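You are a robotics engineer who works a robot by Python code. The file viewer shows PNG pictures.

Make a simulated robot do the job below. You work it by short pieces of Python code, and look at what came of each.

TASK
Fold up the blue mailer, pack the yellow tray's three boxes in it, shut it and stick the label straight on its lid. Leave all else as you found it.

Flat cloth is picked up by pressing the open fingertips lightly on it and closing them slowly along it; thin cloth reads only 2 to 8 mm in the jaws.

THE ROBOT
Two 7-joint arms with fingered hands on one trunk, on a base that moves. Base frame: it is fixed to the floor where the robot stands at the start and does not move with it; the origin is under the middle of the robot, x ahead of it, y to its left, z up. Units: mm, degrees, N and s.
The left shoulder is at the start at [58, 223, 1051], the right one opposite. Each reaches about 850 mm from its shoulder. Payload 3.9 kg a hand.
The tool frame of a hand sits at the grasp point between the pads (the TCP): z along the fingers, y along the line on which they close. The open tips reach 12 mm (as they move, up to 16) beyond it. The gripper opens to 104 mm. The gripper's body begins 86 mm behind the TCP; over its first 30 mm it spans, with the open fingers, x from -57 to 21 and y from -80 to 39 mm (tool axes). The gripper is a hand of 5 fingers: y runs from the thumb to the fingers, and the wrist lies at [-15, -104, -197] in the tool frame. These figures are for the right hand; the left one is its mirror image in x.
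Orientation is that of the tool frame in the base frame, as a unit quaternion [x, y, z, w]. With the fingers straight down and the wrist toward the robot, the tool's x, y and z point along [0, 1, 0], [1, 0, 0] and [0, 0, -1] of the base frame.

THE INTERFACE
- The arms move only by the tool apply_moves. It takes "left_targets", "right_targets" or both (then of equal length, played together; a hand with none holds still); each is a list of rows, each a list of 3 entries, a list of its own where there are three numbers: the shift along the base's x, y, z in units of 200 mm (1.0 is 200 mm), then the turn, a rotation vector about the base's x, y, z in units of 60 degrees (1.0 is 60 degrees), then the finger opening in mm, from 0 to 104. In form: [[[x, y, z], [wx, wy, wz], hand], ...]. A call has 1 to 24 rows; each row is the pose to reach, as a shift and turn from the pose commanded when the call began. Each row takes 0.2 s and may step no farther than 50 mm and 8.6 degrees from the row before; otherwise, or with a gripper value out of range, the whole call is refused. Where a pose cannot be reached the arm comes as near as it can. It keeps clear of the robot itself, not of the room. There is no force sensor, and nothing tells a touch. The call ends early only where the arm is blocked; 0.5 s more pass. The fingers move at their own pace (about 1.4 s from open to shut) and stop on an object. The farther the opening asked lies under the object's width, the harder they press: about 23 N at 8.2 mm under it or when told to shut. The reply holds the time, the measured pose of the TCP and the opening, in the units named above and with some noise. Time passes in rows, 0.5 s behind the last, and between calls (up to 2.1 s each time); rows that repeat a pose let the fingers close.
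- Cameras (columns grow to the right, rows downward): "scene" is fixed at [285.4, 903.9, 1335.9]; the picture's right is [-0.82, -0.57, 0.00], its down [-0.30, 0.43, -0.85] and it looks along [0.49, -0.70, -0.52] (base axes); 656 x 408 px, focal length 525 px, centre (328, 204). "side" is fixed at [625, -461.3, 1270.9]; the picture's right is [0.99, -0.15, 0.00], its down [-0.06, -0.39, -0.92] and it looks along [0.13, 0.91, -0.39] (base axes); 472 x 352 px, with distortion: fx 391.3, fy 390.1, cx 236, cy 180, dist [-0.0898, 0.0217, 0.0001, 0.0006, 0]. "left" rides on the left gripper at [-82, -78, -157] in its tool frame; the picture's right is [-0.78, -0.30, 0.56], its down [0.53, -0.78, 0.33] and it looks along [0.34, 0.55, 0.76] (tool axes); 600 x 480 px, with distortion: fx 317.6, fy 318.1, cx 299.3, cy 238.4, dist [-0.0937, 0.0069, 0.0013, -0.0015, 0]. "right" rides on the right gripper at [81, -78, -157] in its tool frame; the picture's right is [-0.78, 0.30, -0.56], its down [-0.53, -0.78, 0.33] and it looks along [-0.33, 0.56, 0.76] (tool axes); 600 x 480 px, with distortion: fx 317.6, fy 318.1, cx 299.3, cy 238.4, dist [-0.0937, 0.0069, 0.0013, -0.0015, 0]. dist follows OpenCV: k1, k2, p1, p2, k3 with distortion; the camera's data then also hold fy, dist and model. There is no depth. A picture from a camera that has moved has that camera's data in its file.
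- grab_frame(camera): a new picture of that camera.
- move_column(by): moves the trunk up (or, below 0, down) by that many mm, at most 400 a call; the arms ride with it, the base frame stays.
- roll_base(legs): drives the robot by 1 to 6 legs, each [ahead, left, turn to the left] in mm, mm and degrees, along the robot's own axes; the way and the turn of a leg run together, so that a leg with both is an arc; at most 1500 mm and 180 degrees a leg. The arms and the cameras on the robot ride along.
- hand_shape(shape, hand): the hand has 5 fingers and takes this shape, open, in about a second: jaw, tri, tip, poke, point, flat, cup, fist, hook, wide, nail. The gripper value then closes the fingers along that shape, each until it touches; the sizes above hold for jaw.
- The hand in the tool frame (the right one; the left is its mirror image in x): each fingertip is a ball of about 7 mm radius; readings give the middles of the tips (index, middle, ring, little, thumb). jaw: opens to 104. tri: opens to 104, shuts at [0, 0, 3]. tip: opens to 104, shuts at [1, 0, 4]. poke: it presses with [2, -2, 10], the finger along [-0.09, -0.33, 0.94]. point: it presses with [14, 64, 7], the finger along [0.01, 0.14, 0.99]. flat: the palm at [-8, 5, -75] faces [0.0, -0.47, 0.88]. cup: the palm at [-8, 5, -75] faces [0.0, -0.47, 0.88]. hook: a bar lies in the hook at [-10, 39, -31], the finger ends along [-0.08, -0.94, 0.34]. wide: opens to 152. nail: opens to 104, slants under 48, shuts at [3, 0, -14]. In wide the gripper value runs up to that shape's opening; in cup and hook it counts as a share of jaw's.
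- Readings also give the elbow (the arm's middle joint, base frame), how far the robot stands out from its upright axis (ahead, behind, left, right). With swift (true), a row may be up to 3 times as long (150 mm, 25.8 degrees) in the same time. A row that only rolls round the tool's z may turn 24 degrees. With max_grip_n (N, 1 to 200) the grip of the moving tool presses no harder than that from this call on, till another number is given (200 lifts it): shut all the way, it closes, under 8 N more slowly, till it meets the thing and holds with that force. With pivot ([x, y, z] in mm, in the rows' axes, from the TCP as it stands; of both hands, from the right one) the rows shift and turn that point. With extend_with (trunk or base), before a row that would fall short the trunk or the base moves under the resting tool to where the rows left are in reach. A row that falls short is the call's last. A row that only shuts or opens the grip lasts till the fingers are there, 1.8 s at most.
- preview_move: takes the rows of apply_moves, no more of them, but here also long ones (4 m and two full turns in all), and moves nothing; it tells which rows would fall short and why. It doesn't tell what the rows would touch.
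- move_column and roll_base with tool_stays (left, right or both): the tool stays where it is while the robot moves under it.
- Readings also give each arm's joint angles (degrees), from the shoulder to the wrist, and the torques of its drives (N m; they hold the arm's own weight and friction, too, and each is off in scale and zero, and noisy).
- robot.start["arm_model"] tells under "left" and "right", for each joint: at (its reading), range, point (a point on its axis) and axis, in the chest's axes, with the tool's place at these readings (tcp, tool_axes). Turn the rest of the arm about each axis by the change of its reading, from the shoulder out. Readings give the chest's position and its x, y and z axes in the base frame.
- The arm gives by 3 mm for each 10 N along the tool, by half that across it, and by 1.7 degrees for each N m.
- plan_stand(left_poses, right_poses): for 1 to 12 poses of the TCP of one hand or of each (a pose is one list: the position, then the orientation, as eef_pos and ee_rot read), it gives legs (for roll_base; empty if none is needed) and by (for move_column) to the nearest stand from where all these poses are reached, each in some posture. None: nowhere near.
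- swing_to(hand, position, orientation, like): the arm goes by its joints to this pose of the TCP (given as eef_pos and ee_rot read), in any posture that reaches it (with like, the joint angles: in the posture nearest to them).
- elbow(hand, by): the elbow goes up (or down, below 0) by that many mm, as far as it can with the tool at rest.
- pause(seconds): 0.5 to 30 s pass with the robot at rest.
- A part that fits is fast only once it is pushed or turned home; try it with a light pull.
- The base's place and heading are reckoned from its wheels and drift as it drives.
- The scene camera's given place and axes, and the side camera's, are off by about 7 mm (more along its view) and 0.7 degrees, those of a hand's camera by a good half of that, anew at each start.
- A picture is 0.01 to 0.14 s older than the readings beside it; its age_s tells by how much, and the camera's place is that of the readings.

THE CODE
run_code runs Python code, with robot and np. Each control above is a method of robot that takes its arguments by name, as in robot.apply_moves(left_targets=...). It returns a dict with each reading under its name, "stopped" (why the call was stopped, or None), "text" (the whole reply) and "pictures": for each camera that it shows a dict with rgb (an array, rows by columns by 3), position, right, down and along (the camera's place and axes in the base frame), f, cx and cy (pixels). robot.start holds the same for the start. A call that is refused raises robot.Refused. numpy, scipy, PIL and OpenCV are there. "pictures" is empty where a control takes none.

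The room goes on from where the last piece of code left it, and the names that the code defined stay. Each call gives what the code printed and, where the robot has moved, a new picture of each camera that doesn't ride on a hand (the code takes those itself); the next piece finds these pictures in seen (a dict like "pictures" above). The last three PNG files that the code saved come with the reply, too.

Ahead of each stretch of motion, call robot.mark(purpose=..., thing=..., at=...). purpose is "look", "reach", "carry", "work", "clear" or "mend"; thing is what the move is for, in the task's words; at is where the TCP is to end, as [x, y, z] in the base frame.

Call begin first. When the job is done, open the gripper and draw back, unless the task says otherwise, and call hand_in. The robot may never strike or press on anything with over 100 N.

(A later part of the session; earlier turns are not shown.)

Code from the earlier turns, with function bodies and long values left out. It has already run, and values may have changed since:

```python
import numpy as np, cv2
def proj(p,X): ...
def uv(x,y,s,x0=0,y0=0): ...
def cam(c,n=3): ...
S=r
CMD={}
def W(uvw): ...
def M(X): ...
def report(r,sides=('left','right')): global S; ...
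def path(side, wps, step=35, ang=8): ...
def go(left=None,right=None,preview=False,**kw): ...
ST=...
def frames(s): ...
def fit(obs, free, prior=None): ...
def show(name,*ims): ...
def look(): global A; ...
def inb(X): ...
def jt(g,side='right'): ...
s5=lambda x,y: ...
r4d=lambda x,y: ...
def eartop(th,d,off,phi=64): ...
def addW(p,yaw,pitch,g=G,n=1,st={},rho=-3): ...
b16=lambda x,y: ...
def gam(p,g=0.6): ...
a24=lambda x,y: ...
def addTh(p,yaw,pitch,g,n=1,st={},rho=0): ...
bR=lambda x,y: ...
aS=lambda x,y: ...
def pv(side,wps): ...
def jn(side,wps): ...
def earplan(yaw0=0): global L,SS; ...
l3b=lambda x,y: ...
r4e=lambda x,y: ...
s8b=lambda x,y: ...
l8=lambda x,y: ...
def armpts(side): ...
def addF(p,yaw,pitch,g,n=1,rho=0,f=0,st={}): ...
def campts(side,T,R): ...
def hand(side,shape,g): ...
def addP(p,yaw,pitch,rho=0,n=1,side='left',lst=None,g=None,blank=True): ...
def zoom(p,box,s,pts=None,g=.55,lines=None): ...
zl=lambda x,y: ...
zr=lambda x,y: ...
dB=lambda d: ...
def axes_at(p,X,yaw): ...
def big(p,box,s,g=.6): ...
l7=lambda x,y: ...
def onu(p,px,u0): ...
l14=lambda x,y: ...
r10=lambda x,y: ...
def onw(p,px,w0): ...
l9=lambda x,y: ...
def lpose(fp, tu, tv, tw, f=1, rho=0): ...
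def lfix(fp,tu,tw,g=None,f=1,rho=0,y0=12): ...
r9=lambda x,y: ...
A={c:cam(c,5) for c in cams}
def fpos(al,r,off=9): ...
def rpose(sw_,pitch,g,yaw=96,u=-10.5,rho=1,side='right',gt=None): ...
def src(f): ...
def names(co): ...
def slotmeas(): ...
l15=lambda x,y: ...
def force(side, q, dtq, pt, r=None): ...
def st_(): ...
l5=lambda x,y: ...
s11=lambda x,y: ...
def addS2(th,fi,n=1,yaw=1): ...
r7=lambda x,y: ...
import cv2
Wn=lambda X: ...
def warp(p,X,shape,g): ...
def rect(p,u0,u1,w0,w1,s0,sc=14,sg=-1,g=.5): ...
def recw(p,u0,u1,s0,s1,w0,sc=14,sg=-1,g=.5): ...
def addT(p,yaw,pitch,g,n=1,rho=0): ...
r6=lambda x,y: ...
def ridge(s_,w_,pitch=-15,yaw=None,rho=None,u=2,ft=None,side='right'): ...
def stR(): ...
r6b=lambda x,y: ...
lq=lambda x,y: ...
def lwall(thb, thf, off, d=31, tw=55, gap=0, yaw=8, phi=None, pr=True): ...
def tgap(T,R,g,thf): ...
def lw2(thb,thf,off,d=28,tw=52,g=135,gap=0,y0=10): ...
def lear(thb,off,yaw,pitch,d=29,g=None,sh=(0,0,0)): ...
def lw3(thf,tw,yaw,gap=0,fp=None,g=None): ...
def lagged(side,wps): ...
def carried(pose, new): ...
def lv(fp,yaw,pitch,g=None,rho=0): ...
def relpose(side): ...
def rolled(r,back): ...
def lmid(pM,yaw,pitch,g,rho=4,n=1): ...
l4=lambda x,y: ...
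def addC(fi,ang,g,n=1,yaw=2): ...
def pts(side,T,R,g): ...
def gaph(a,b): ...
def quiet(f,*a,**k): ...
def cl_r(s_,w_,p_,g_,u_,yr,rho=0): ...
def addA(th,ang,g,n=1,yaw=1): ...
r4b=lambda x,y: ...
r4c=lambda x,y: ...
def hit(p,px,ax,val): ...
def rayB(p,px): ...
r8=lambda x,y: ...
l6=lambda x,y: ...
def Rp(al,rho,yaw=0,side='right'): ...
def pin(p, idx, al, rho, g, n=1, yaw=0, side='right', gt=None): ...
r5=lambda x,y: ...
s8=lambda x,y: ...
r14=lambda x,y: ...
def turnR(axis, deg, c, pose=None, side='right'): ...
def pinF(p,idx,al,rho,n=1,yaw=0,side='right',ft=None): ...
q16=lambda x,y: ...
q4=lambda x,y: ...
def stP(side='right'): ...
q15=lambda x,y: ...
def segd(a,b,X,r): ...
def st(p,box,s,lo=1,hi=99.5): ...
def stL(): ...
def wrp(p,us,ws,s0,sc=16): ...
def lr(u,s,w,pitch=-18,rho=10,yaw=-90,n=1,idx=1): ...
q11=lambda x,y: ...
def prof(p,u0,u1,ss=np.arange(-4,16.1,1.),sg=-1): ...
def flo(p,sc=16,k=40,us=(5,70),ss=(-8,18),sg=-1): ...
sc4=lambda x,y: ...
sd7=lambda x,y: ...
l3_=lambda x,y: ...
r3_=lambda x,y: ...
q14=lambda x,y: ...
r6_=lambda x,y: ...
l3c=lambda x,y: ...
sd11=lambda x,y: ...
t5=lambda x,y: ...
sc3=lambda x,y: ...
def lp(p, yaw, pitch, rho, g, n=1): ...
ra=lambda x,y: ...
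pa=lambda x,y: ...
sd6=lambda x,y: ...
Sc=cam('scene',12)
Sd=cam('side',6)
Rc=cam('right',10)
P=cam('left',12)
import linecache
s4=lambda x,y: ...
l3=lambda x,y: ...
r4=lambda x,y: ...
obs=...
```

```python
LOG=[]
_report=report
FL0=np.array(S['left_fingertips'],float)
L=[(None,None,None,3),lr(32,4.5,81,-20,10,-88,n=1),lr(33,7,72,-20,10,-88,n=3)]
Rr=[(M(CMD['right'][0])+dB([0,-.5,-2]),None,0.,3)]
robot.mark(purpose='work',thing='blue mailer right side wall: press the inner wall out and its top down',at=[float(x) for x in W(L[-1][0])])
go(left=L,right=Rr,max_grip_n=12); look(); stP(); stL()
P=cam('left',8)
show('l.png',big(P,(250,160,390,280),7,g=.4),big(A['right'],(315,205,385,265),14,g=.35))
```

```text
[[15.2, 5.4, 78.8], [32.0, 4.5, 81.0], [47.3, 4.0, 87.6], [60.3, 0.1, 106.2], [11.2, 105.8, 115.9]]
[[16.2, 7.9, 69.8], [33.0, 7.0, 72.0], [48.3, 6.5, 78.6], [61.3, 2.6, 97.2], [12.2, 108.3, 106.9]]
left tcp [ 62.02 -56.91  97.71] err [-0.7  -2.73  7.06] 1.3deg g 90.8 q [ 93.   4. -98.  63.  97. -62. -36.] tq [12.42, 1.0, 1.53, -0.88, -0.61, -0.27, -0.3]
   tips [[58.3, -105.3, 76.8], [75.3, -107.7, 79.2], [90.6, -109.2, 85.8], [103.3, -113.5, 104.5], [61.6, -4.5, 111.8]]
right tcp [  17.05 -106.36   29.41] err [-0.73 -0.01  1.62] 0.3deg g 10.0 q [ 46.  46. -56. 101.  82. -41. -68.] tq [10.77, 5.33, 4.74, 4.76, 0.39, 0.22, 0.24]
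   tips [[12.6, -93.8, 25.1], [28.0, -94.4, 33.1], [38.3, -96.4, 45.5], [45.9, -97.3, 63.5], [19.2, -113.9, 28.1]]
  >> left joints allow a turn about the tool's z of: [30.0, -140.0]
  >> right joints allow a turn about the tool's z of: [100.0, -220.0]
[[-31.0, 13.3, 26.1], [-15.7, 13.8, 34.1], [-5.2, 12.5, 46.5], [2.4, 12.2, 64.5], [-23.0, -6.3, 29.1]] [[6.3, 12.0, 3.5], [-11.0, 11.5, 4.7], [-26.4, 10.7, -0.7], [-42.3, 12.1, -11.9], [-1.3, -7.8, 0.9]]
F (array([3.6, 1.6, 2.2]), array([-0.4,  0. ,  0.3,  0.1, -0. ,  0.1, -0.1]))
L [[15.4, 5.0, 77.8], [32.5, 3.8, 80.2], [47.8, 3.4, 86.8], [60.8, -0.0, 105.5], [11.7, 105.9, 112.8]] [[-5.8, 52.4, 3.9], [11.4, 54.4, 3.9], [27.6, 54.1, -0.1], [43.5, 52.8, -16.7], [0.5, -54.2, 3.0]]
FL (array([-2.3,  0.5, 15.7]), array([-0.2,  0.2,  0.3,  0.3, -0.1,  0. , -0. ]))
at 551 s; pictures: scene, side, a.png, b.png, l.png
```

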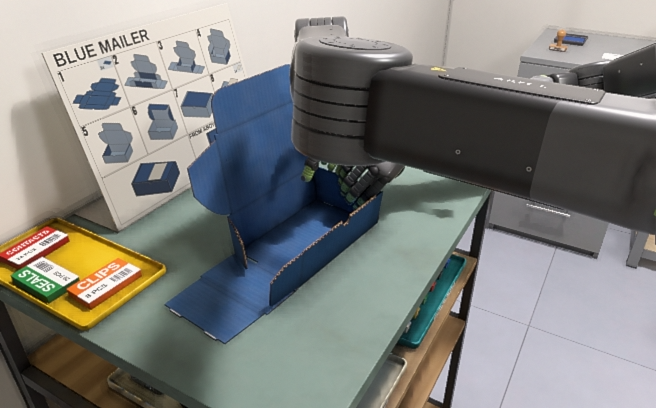

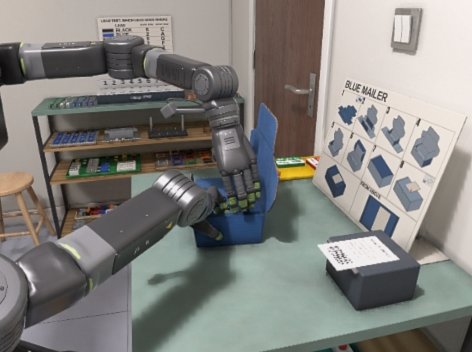

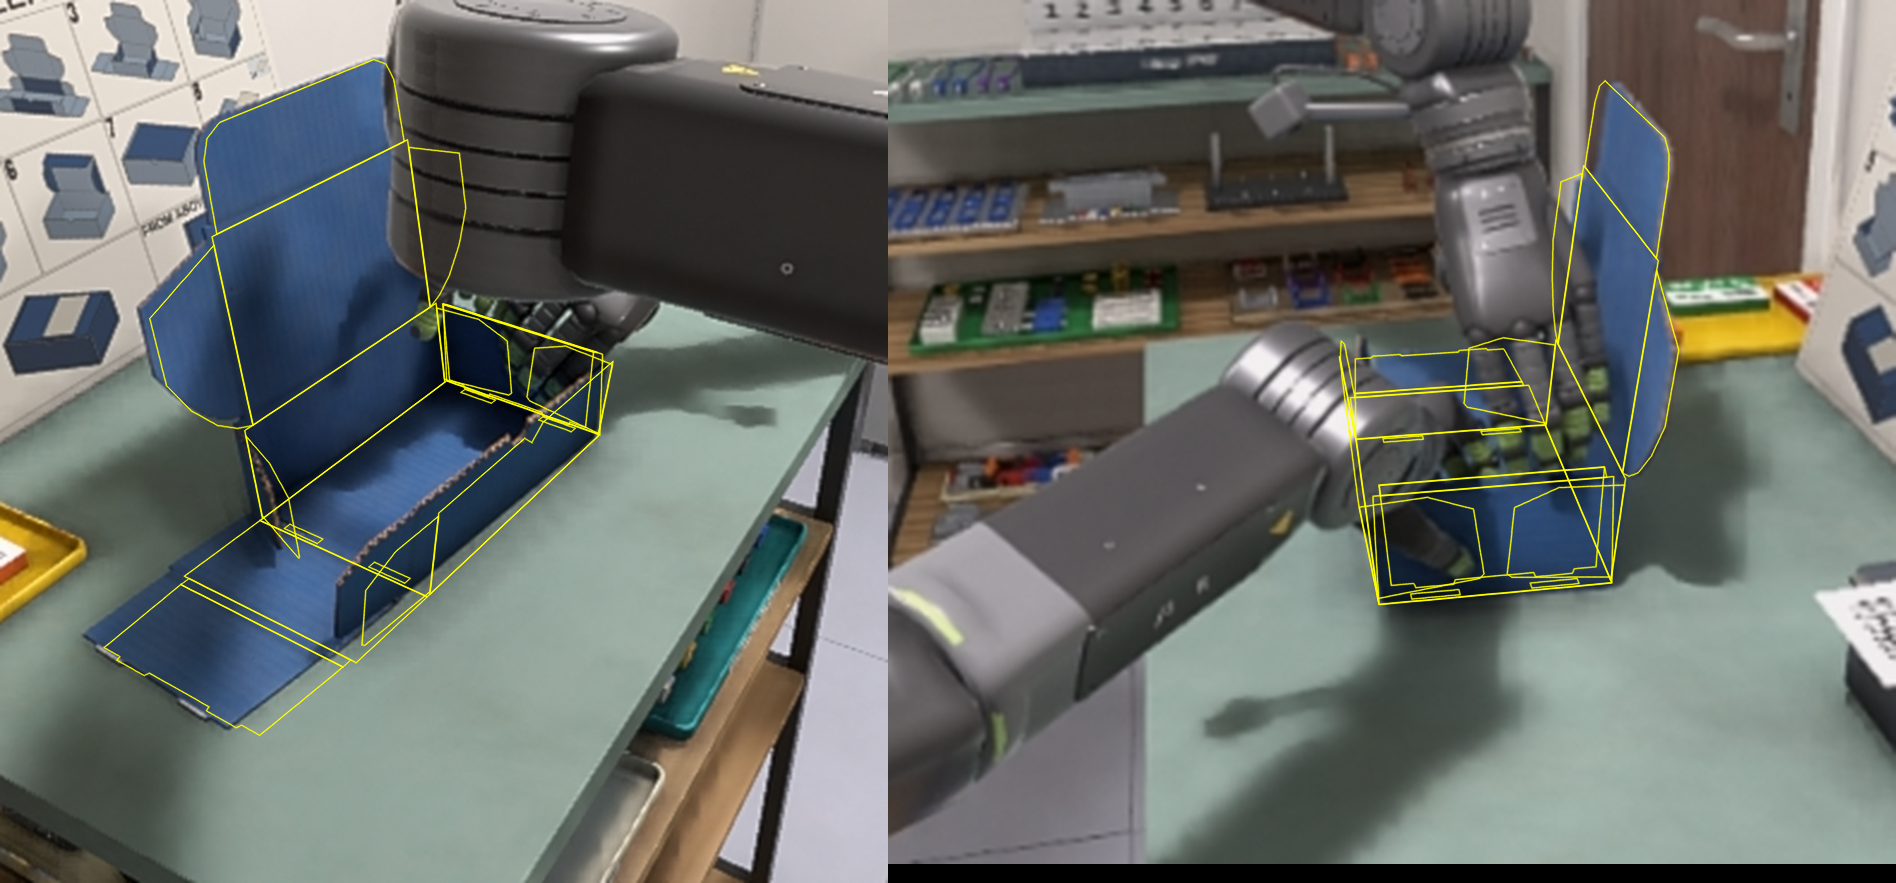

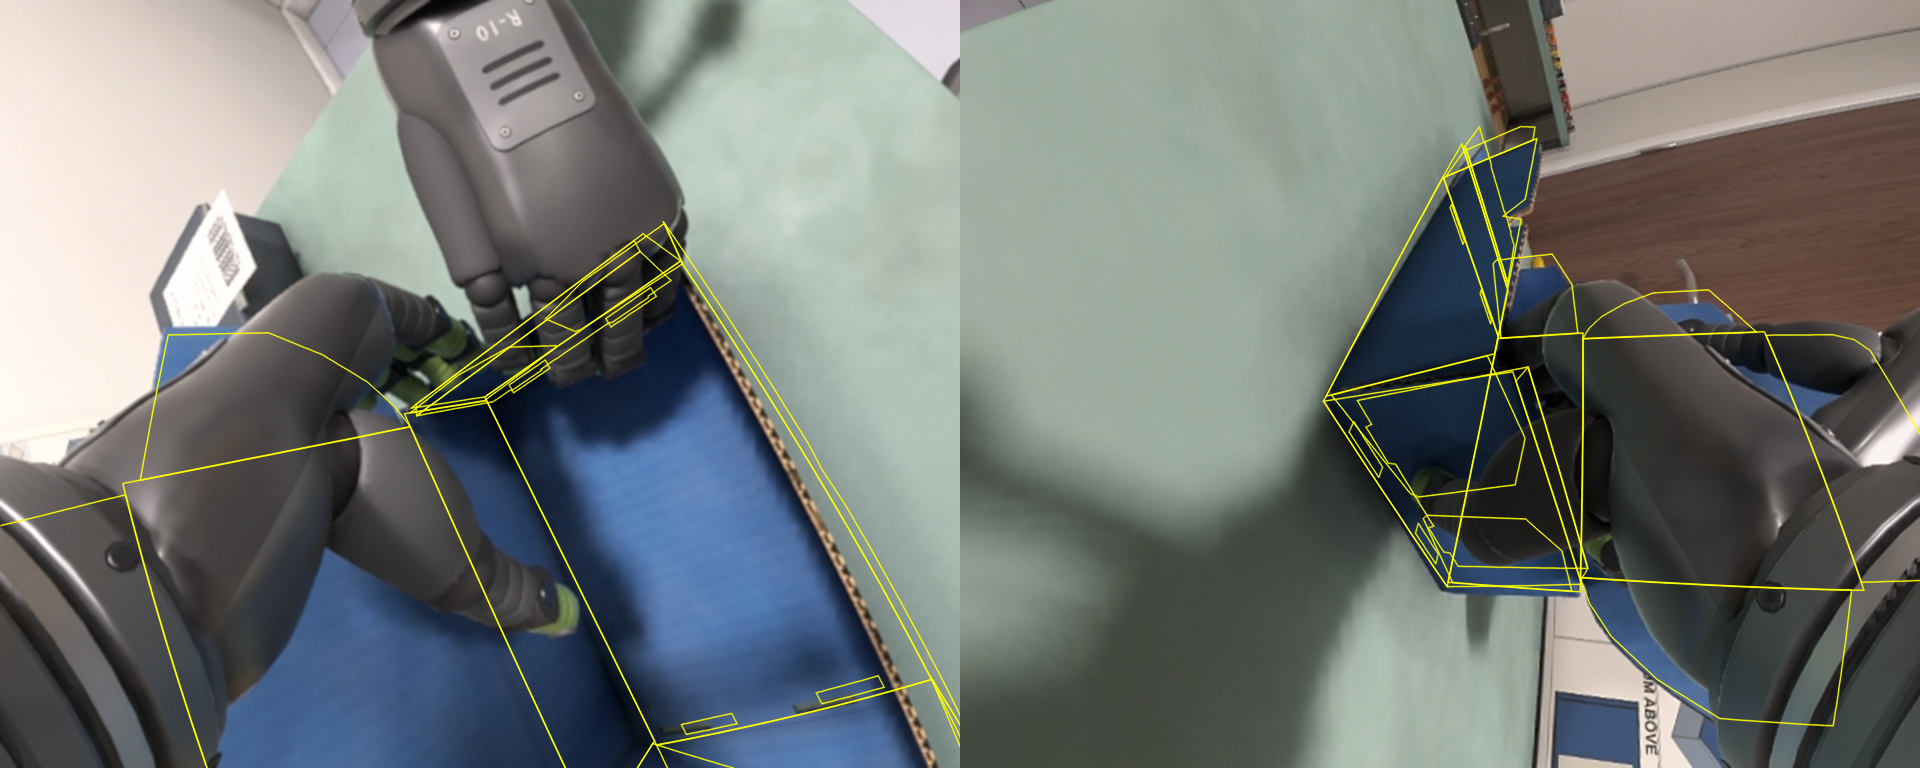

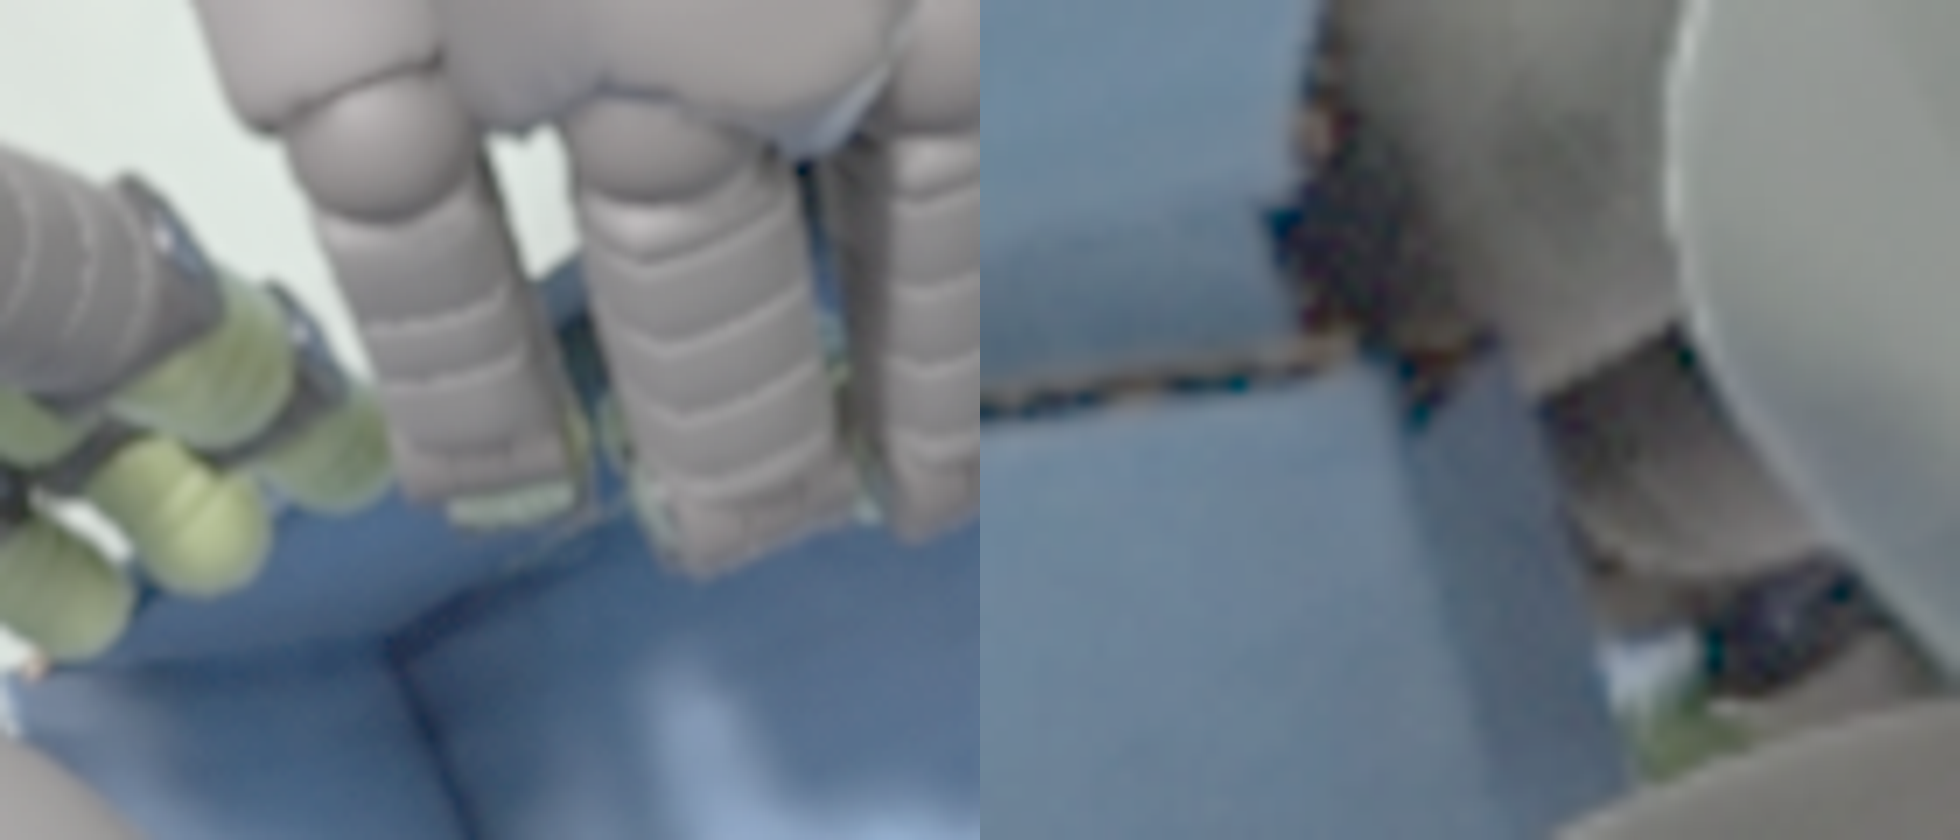

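```python
Sc=cam('scene',6); Sd=cam('side',6); Rc=cam('right',8); P=cam('left',8)
show('a.png',big(Sc,(155,55,405,355),4,g=.7),big(Rc,(210,70,400,390),4,g=.35))
show('b.png',big(P,(90,110,600,480),3,g=.45))
Rc0=Rc; P0=P
print(M(Rc['position']),inb(M(Rc['position'])))
```

```text
[-131.1  -213.01  106.33] [[-166.1  -222.58  106.33]]
at 551 s; pictures: a.png, b.png
```

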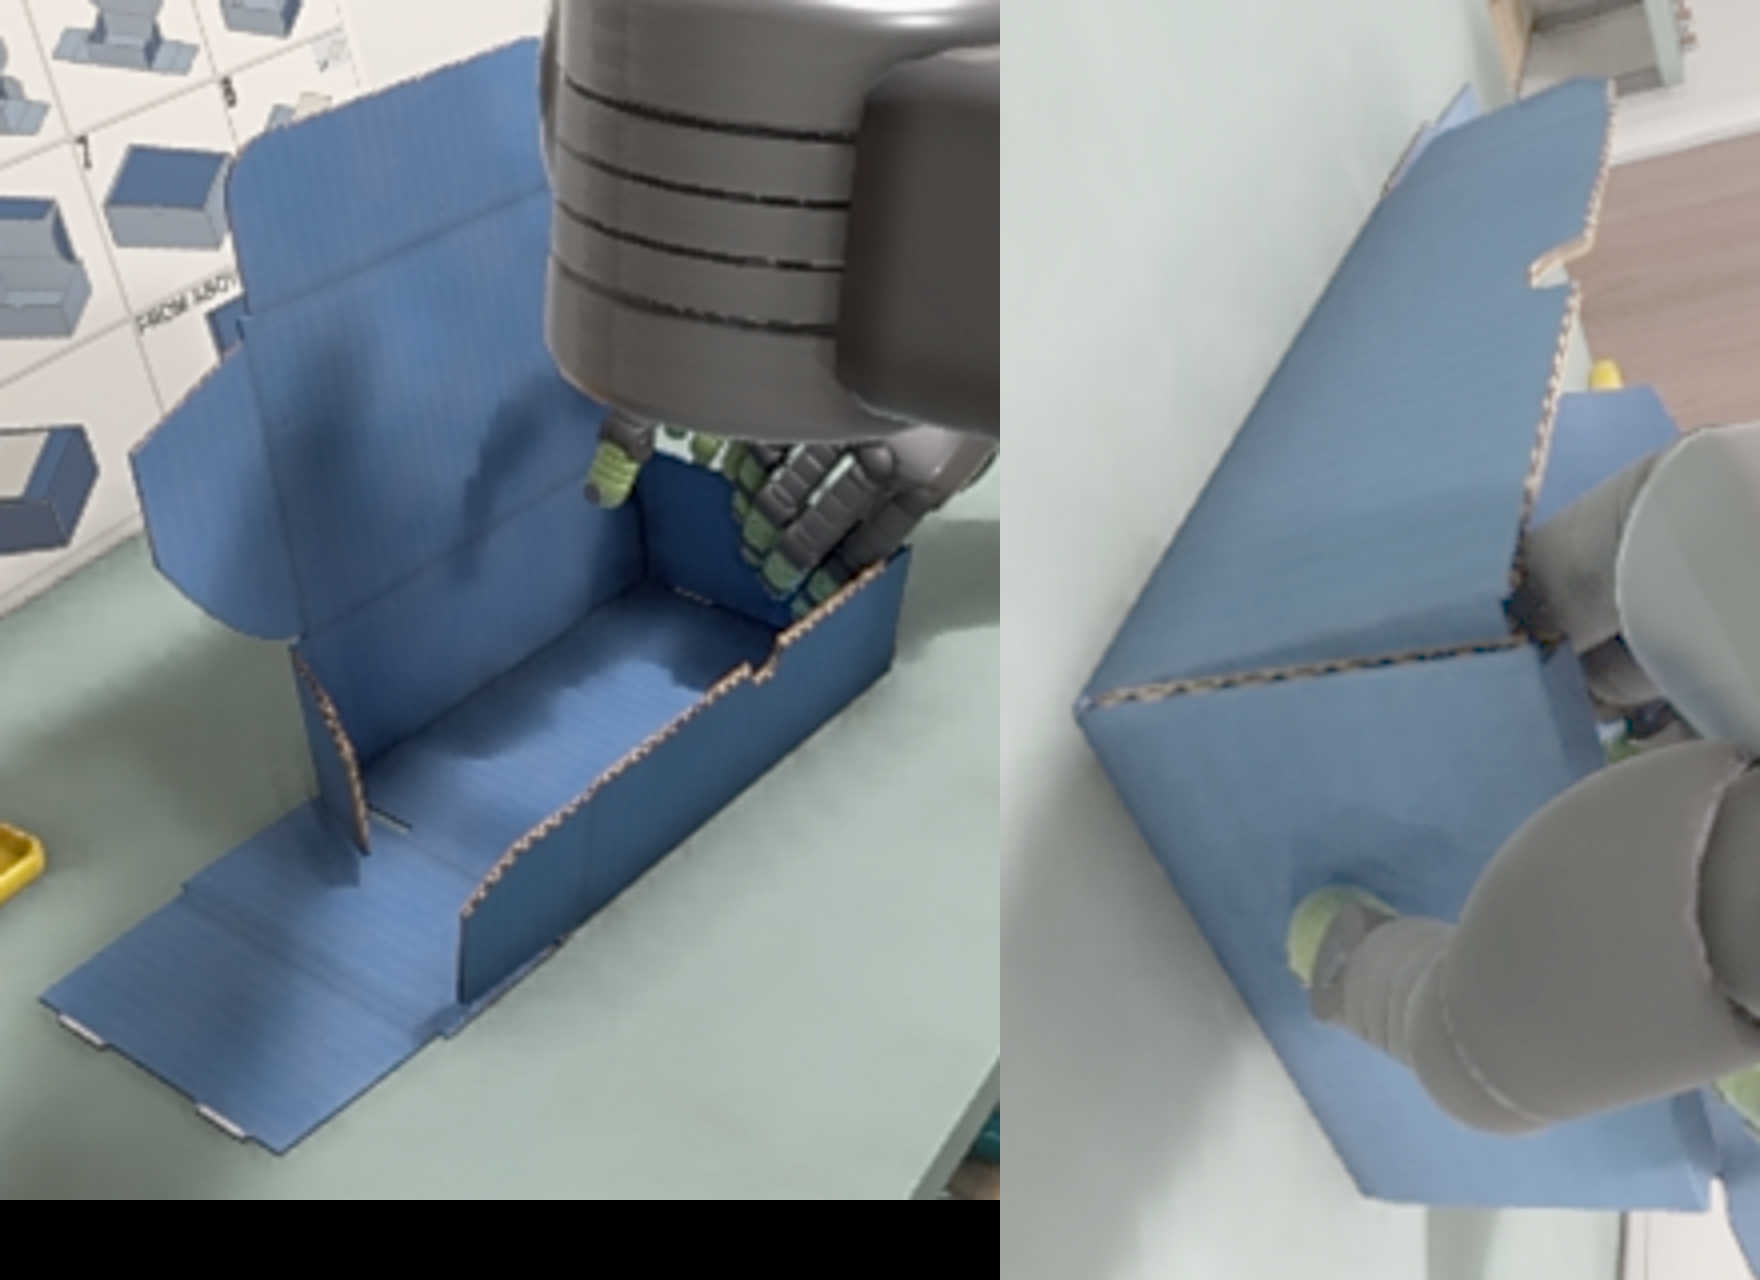

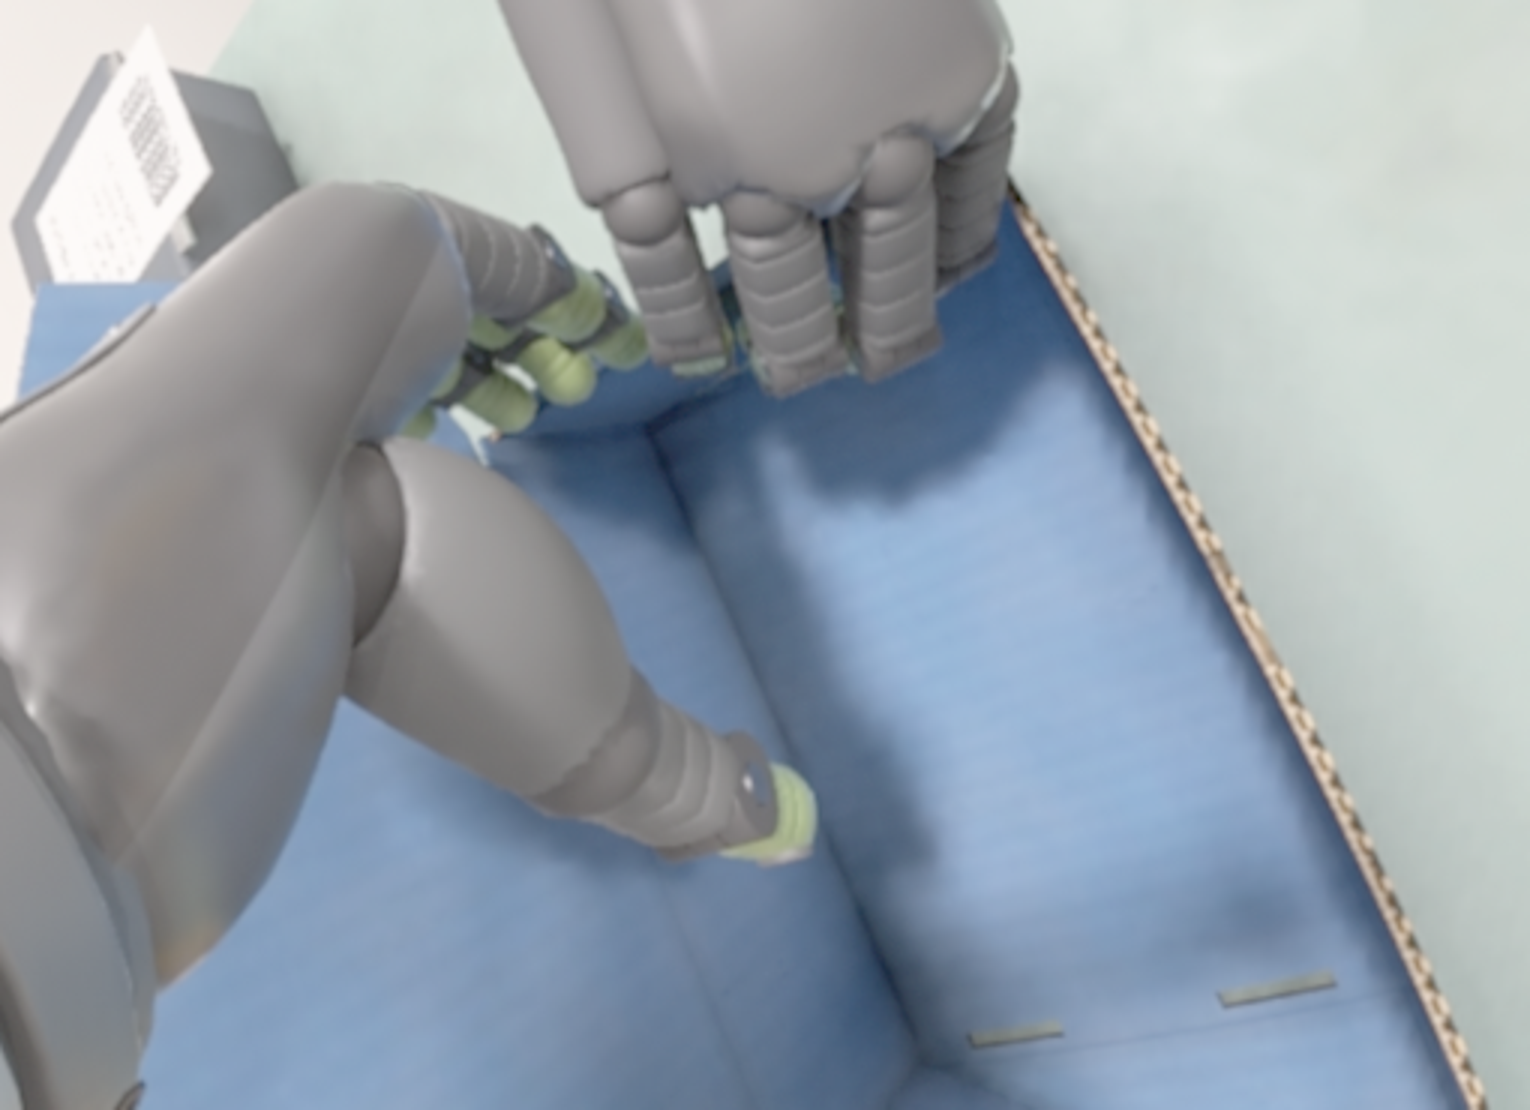

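```python
obs=[(Sc,s4(38,998),'inL',(60,248)),(Sc,s4(280,1155),'inL',(-60,248)),(Sc,s4(130,453),'dustL',(236,155.3)),(Sc,s4(462,910),'earLF',(-116.5,166.7)),(Sc,s4(461,1002),'earLF',(-72,166.7)),(Sc,s4(779,638),'front',(-134,-11,-1)),
(Sc,s4(367,856),'earLB',(71,166.7)),(Sc,s4(891,668),'outR',(-68,-107,-2)),
(P,l3(1218,993),'base',(-21.2,98.8)),(P,l3(1337,985),'base',(-48.8,103.3)),(P,l3(969,1036),'base',(48.8,98.8)),(P,l3(1064,1034),'base',(21.2,103.3)),
(Rc,r4(1075,712),'outR',(-68,-107,-2)),(Rc,r4(1364,1195),'outR',(68,-107,-2)),(Rc,r4(1577,285),'front',(-134,-11,-1))]
fit(obs,['u','v','yaw','roll','w','front','back','earLF','earLB']); yB=ST['yaw']; stP(); stL()
def peek():
    global P,Rc
    P=cam('left',8); Rc=cam('right',8)
    return np.hstack([big(P,(280,205,350,265),14,g=.4),big(Rc,(315,205,385,265),14,g=.35)])
ims=[peek()]
L=[(M(CMD['left'][0])+dB([1,4.5,-8]),None,None,3)]
go(left=L,right=[(None,None,0.,1)],max_grip_n=12); stP(); stL()
ims.append(peek())
go(right=[(None,None,0.,2)],max_grip_n=4); stP(); stL()
ims.append(peek())
show('a.png',np.vstack(ims[:2])); show('b.png',ims[2])
```

```text
{'u': 57.1, 'v': -1.0, 'yaw': -6.9, 'roll': 0.4, 'w': -0.2, 'front': 84.1, 'back': 84.4, 'earLF': 3.3, 'earLB': 64.5} res [[-0.2, -1.6], [-0.9, -2.4], [-0.4, -0.0], [-0.2, 0.4], [-0.7, 0.9], [0.7, 1.8], [0.3, 1.1], [0.3, 0.2], [0.3, -0.5], [1.4, 0.2], [-0.1, -0.6], [1.2, 0.5], [0.3, 0.1], [2.0, 2.1], [-1.0, 1.0]]
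[[-33.0, 9.7, 27.0], [-17.6, 11.0, 35.0], [-7.1, 10.3, 47.5], [0.5, 10.5, 65.4], [-24.0, -9.5, 30.2]] [[6.3, 12.0, 3.5], [-11.0, 11.5, 4.7], [-26.4, 10.7, -0.7], [-42.3, 12.1, -11.9], [-1.3, -7.8, 0.9]]
F (array([3.6, 1.6, 2.2]), array([-0.4,  0. ,  0.3,  0.1, -0. ,  0.1, -0.1]))
L [[13.8, 4.1, 78.8], [31.0, 3.8, 81.2], [46.3, 4.3, 87.8], [59.5, 1.6, 106.5], [5.0, 104.9, 113.0]] [[-5.8, 52.4, 3.9], [11.4, 54.4, 3.9], [27.6, 54.1, -0.1], [43.5, 52.8, -16.7], [0.5, -54.2, 3.0]]
FL (array([-2.3,  0.5, 15.7]), array([-0.2,  0.2,  0.3,  0.3, -0.1,  0. , -0. ]))
left tcp [ 60.87 -55.2   97.51] err [-3.4  -5.38 14.86] 2.8deg g 91.3 q [ 93.   5. -97.  63.  97. -62. -37.] tq [7.82, 0.74, -2.71, -1.81, -1.37, -0.87, -0.41]
   tips [[56.7, -107.1, 77.0], [74.0, -106.5, 80.3], [89.3, -107.8, 87.0], [102.0, -111.7, 105.8], [60.6, -2.4, 110.2]]
right tcp [  16.62 -106.72   29.41] err [-1.16 -0.38  1.62] 0.4deg g 9.5 q [ 46.  46. -56. 101.  82. -41. -68.] tq [10.75, 5.6, 4.6, 4.93, 0.57, 0.09, 0.25]
   tips [[12.2, -94.2, 25.1], [27.5, -94.8, 33.1], [37.9, -96.8, 45.6], [44.8, -97.6, 63.0], [19.7, -114.7, 27.8]]
  >> left joints allow a turn about the tool's z of: [40.0, -130.0]
  >> right joints allow a turn about the tool's z of: [100.0, -220.0]
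[[-33.3, 9.3, 27.0], [-18.0, 10.6, 35.0], [-7.5, 9.9, 47.6], [-0.5, 10.1, 64.9], [-23.4, -10.2, 29.9]] [[6.3, 12.0, 3.5], [-11.0, 11.5, 4.7], [-26.4, 10.7, -0.7], [-41.5, 12.1, -11.7], [-1.9, -8.4, 1.6]]
F (array([5. , 2.3, 1.5]), array([-0.4,  0.1,  0.2,  0. ,  0.1,  0.1, -0.1]))
L [[12.5, 2.2, 79.0], [29.6, 4.8, 82.3], [44.8, 5.4, 89.0], [58.0, 3.2, 107.8], [3.7, 106.8, 111.4]] [[-6.2, 55.5, 3.9], [11.4, 54.4, 3.9], [27.6, 54.1, -0.1], [43.5, 52.8, -16.7], [0.5, -54.2, 3.0]]
FL (array([-5. ,  1.6, 26.4]), array([ 0.2, -0.3, -0.2, -0. , -0.1, -0.1, -0.1]))
left tcp [ 62.29 -56.13  93.81] err [-1.97 -6.3  11.16] 2.5deg g 90.2 q [ 92.   5. -98.  63.  97. -61. -36.] tq [10.0, 1.65, -2.16, -1.67, -1.29, -1.45, -0.37]
   tips [[57.7, -107.5, 74.1], [75.2, -104.7, 76.5], [90.6, -108.7, 83.0], [103.3, -112.8, 101.8], [62.1, -3.4, 106.8]]
right tcp [  16.52 -106.71   29.11] err [-1.26 -0.37  1.32] 0.2deg g 10.6 q [ 46.  46. -56. 101.  82. -41. -68.] tq [10.85, 5.49, 4.44, 4.05, 0.28, 0.2, 0.23]
   tips [[11.7, -93.3, 26.2], [26.9, -94.1, 33.6], [39.3, -96.9, 43.9], [45.1, -97.5, 62.7], [19.6, -115.3, 27.6]]
  >> right joints allow a turn about the tool's z of: [100.0, -220.0]
[[-34.0, 10.1, 28.1], [-18.7, 11.2, 35.5], [-6.1, 9.9, 45.9], [-0.3, 10.2, 64.7], [-23.4, -10.8, 29.7]] [[5.9, 13.1, 2.3], [-11.0, 12.3, 3.9], [-27.0, 10.2, 1.2], [-41.8, 12.2, -11.6], [-2.0, -8.9, 1.4]]
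F (array([2.3, 1.5, 3.4]), array([-0.2,  0. ,  0.1, -0. ,  0.1,  0.1, -0.1]))
L [[13.5, 1.8, 76.1], [30.5, 6.8, 78.4], [46.3, 4.7, 85.0], [59.4, 2.3, 103.8], [5.3, 106.0, 108.1]] [[-6.4, 54.8, 2.8], [11.1, 51.8, 4.5], [27.6, 54.1, -0.1], [43.5, 52.8, -16.7], [0.5, -54.2, 3.0]]
FL (array([-2.7, -1.9, 21.5]), array([ 0.4, -0.6, -0.4,  0.1, -0.2, -0.1, -0.1]))
at 553 s; pictures: scene, side, a.png, b.png
```

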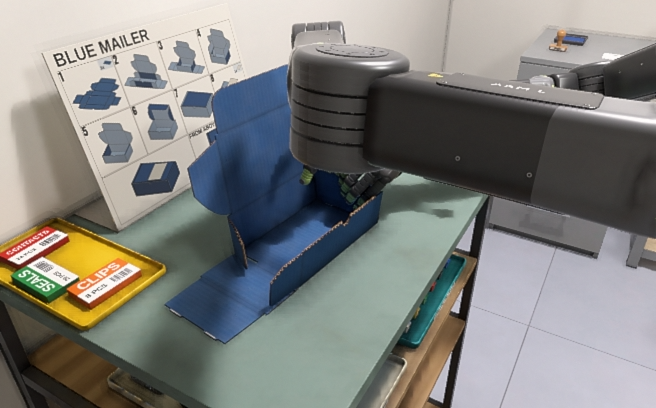

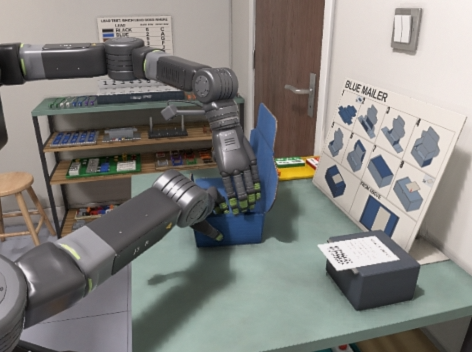

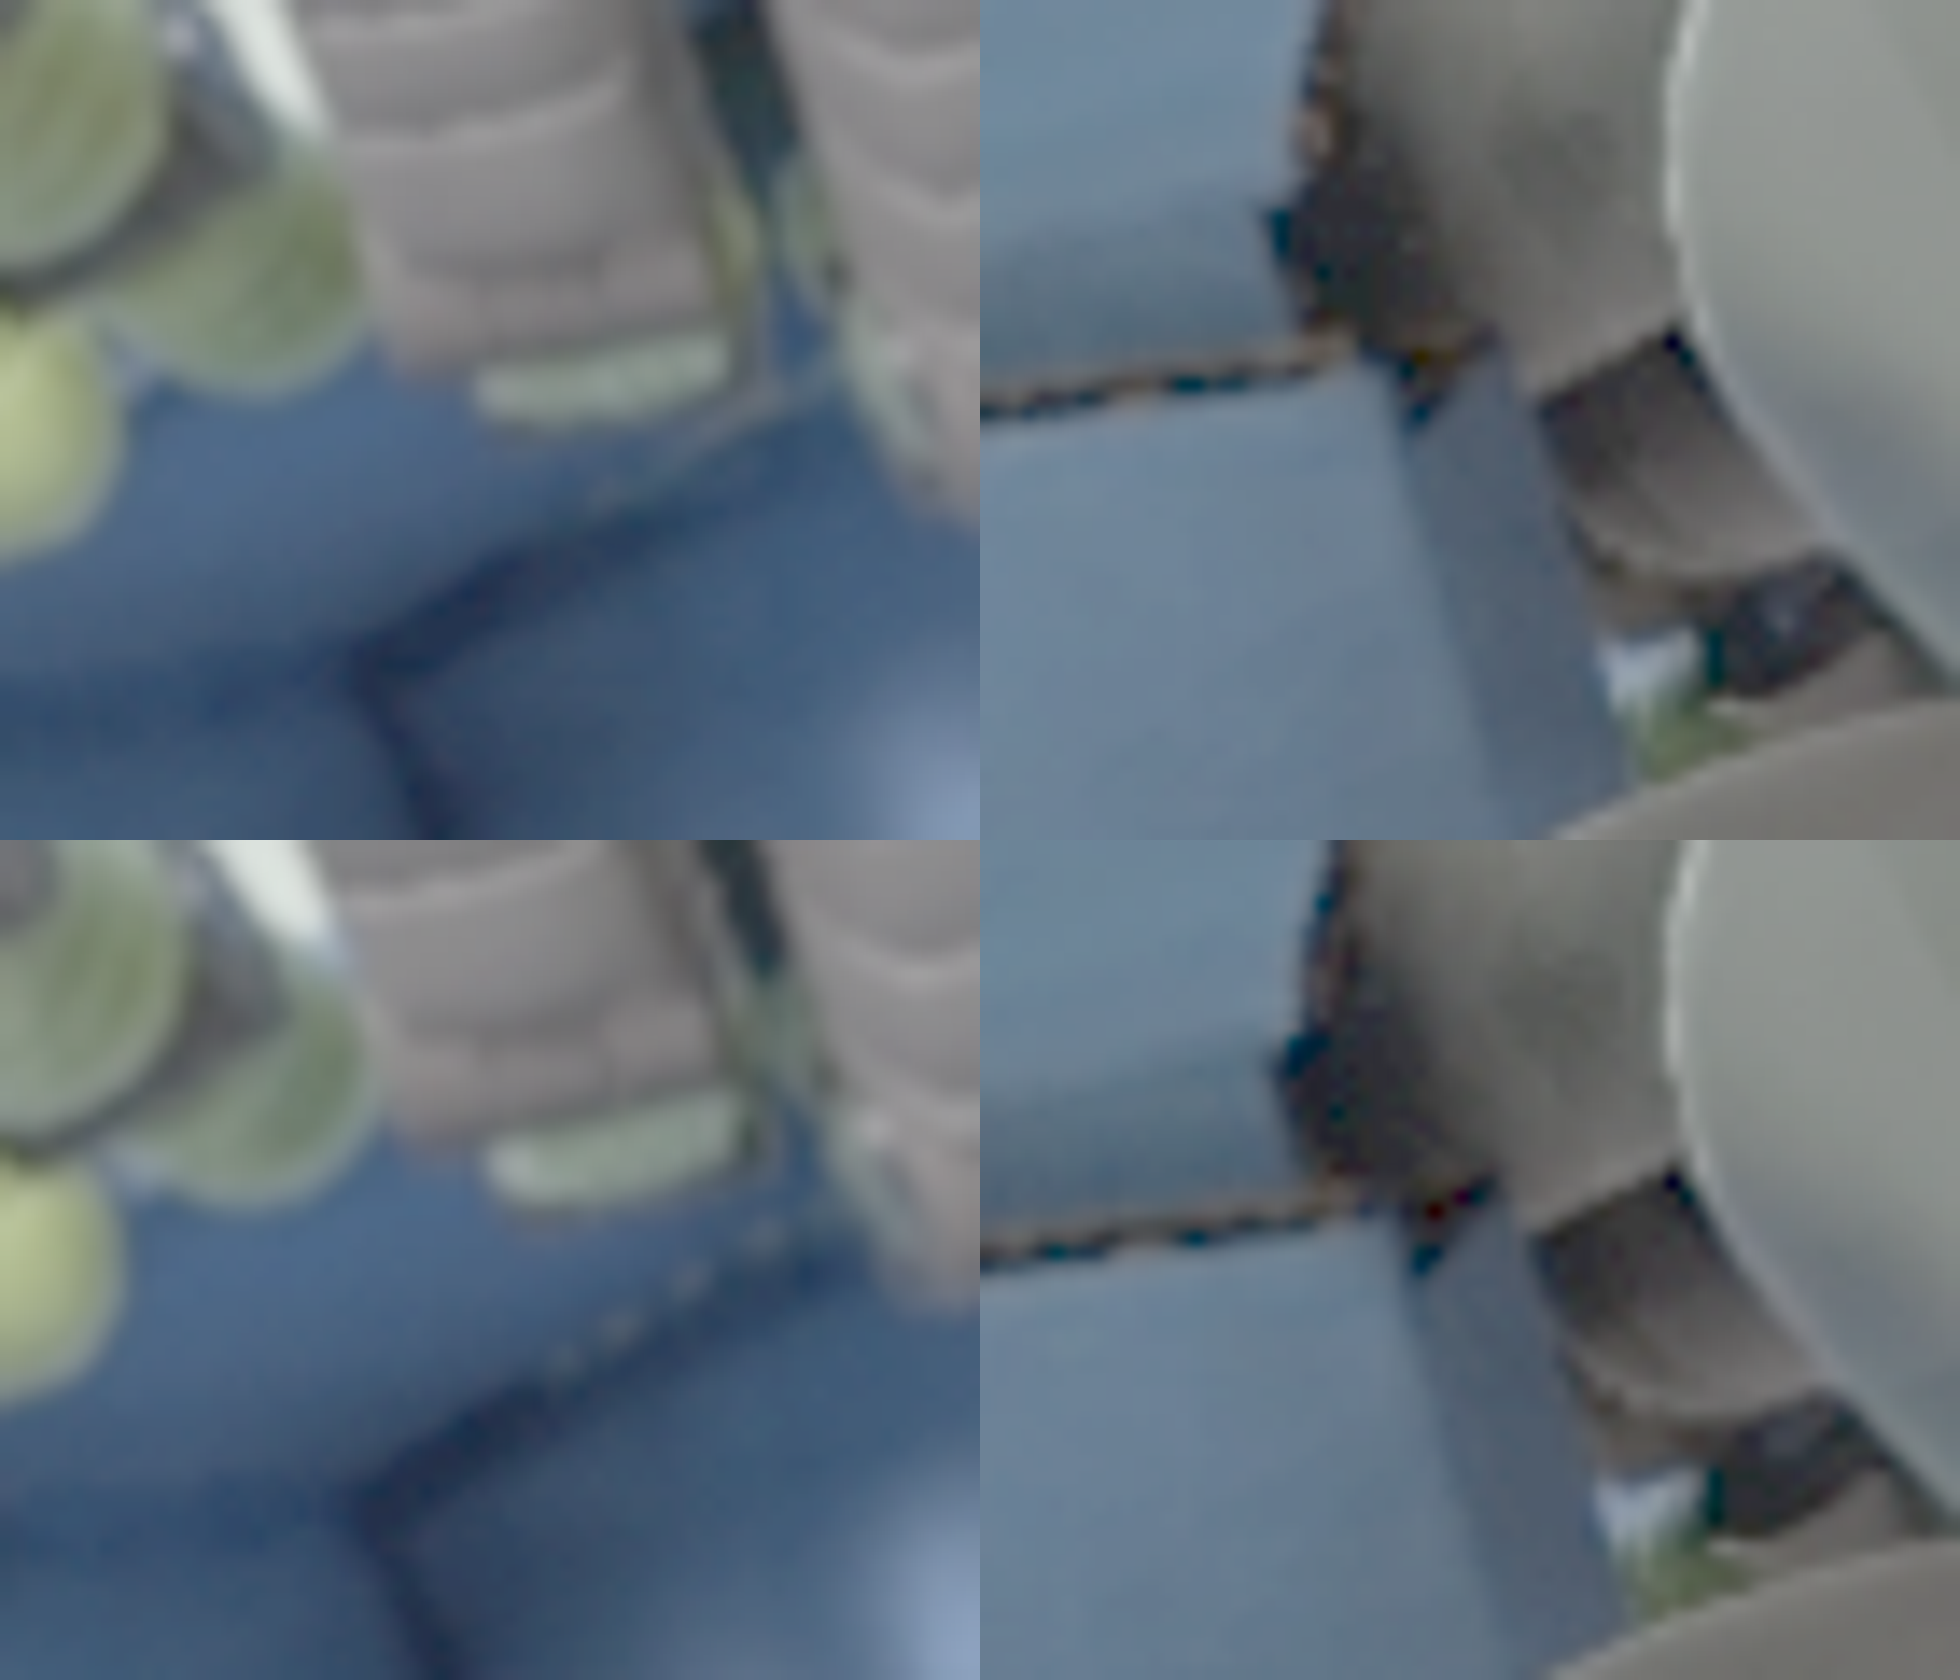

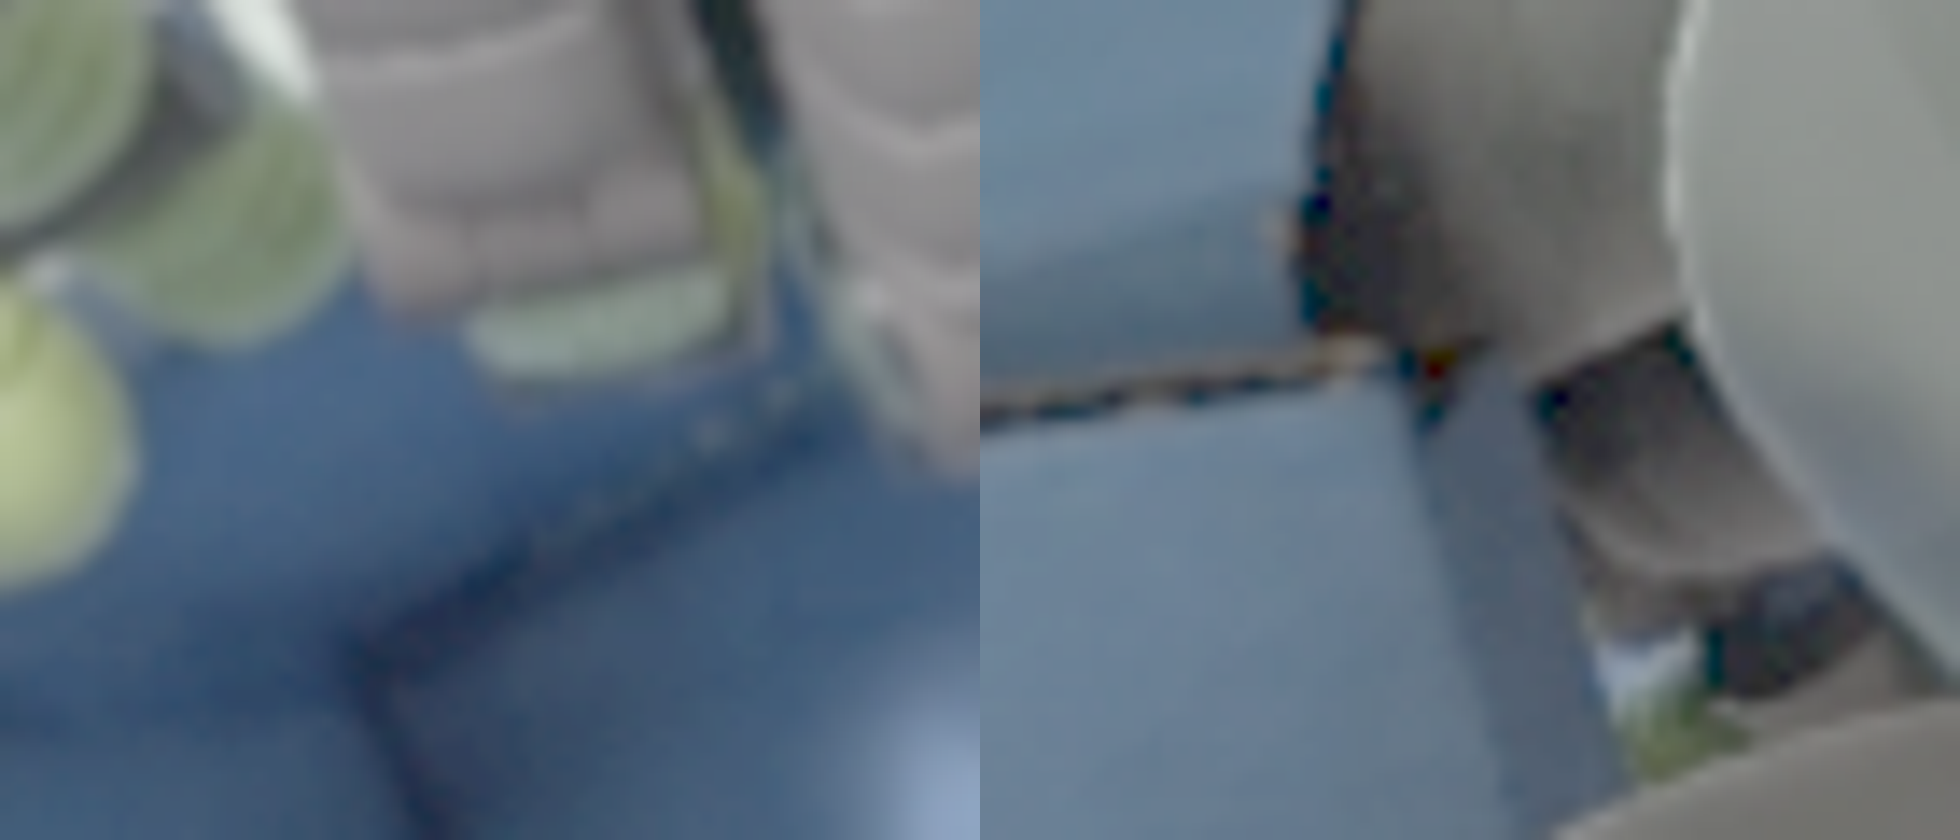

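```python
def spprof(p,us=(-56,-38),s0=0,ws=np.arange(60,80,.1)):
    uu,ww=np.meshgrid(np.arange(*us,.25),ws); X=np.c_[uu.ravel(),np.full(uu.size,-(107-s0)),ww.ravel()-1]
    B=frames(ST)['base']; px=proj(p,Wn(X@B[:3,:3].T+B[:3,3])).reshape(*uu.shape,2).astype(np.float32)
    return cv2.remap(p['rgb'].astype(np.float32),px[...,0],px[...,1],cv2.INTER_CUBIC)
import matplotlib
def rect(p,us=(-75,-25),ws=(58,82),sc=18,s0=0):
    uu,ww=np.meshgrid(np.arange(*us,1/sc),np.arange(ws[1],ws[0],-1/sc)); X=np.c_[uu.ravel(),np.full(uu.size,-(107-s0)),ww.ravel()-1]
    B=frames(ST)['base']; px=proj(p,Wn(X@B[:3,:3].T+B[:3,3])).reshape(*uu.shape,2).astype(np.float32)
    a=cv2.remap(p['rgb'].astype(np.float32),px[...,0],px[...,1],cv2.INTER_CUBIC); a=(np.clip(a/np.percentile(a,90),0,1)**.6*255).astype(np.uint8)
    for w_ in range(60,82,2): a[int((ws[1]-w_)*sc),:30 if w_%10 else 70]=[255,255,0]
    return a
Rc=cam('right',16); P=cam('left',16)
show('a.png',rect(Rc0),rect(Rc))
show('b.png',np.vstack([flo(P0,sc=14),flo(P,sc=14)]))
Sc=cam('scene',12)
show('l.png',st(Sc,(300,185,365,225),16),big(cam('side',8),(205,180,275,250),12,g=.6))
```

```text
Traceback (most recent call last):
  File "code472", line 5, in <module>
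    import matplotlib
ModuleNotFoundError: No module named 'matplotlib'
at 553 s; pictures: none, as the robot has not moved
```

```python
def rect(p,us=(-75,-25),ws=(58,82),sc=18,s0=0):
    uu,ww=np.meshgrid(np.arange(*us,1/sc),np.arange(ws[1],ws[0],-1/sc)); X=np.c_[uu.ravel(),np.full(uu.size,-(107-s0)),ww.ravel()-1]
    B=frames(ST)['base']; px=proj(p,Wn(X@B[:3,:3].T+B[:3,3])).reshape(*uu.shape,2).astype(np.float32)
    a=cv2.remap(p['rgb'].astype(np.float32),px[...,0],px[...,1],cv2.INTER_CUBIC); a=(np.clip(a/np.percentile(a,90),0,1)**.6*255).astype(np.uint8)
    for w_ in range(60,82,2): a[int((ws[1]-w_)*sc),:30 if w_%10 else 70]=[255,255,0]
    return a
Rc=cam('right',16); P=cam('left',16)
show('a.png',rect(Rc0),rect(Rc))
show('b.png',np.vstack([flo(P0,sc=14),flo(P,sc=14)]))
Sc=cam('scene',12)
show('l.png',st(Sc,(300,185,365,225),16),big(cam('side',8),(205,180,275,250),12,g=.6))
```

```text
at 553 s; pictures: a.png, b.png, l.png
```

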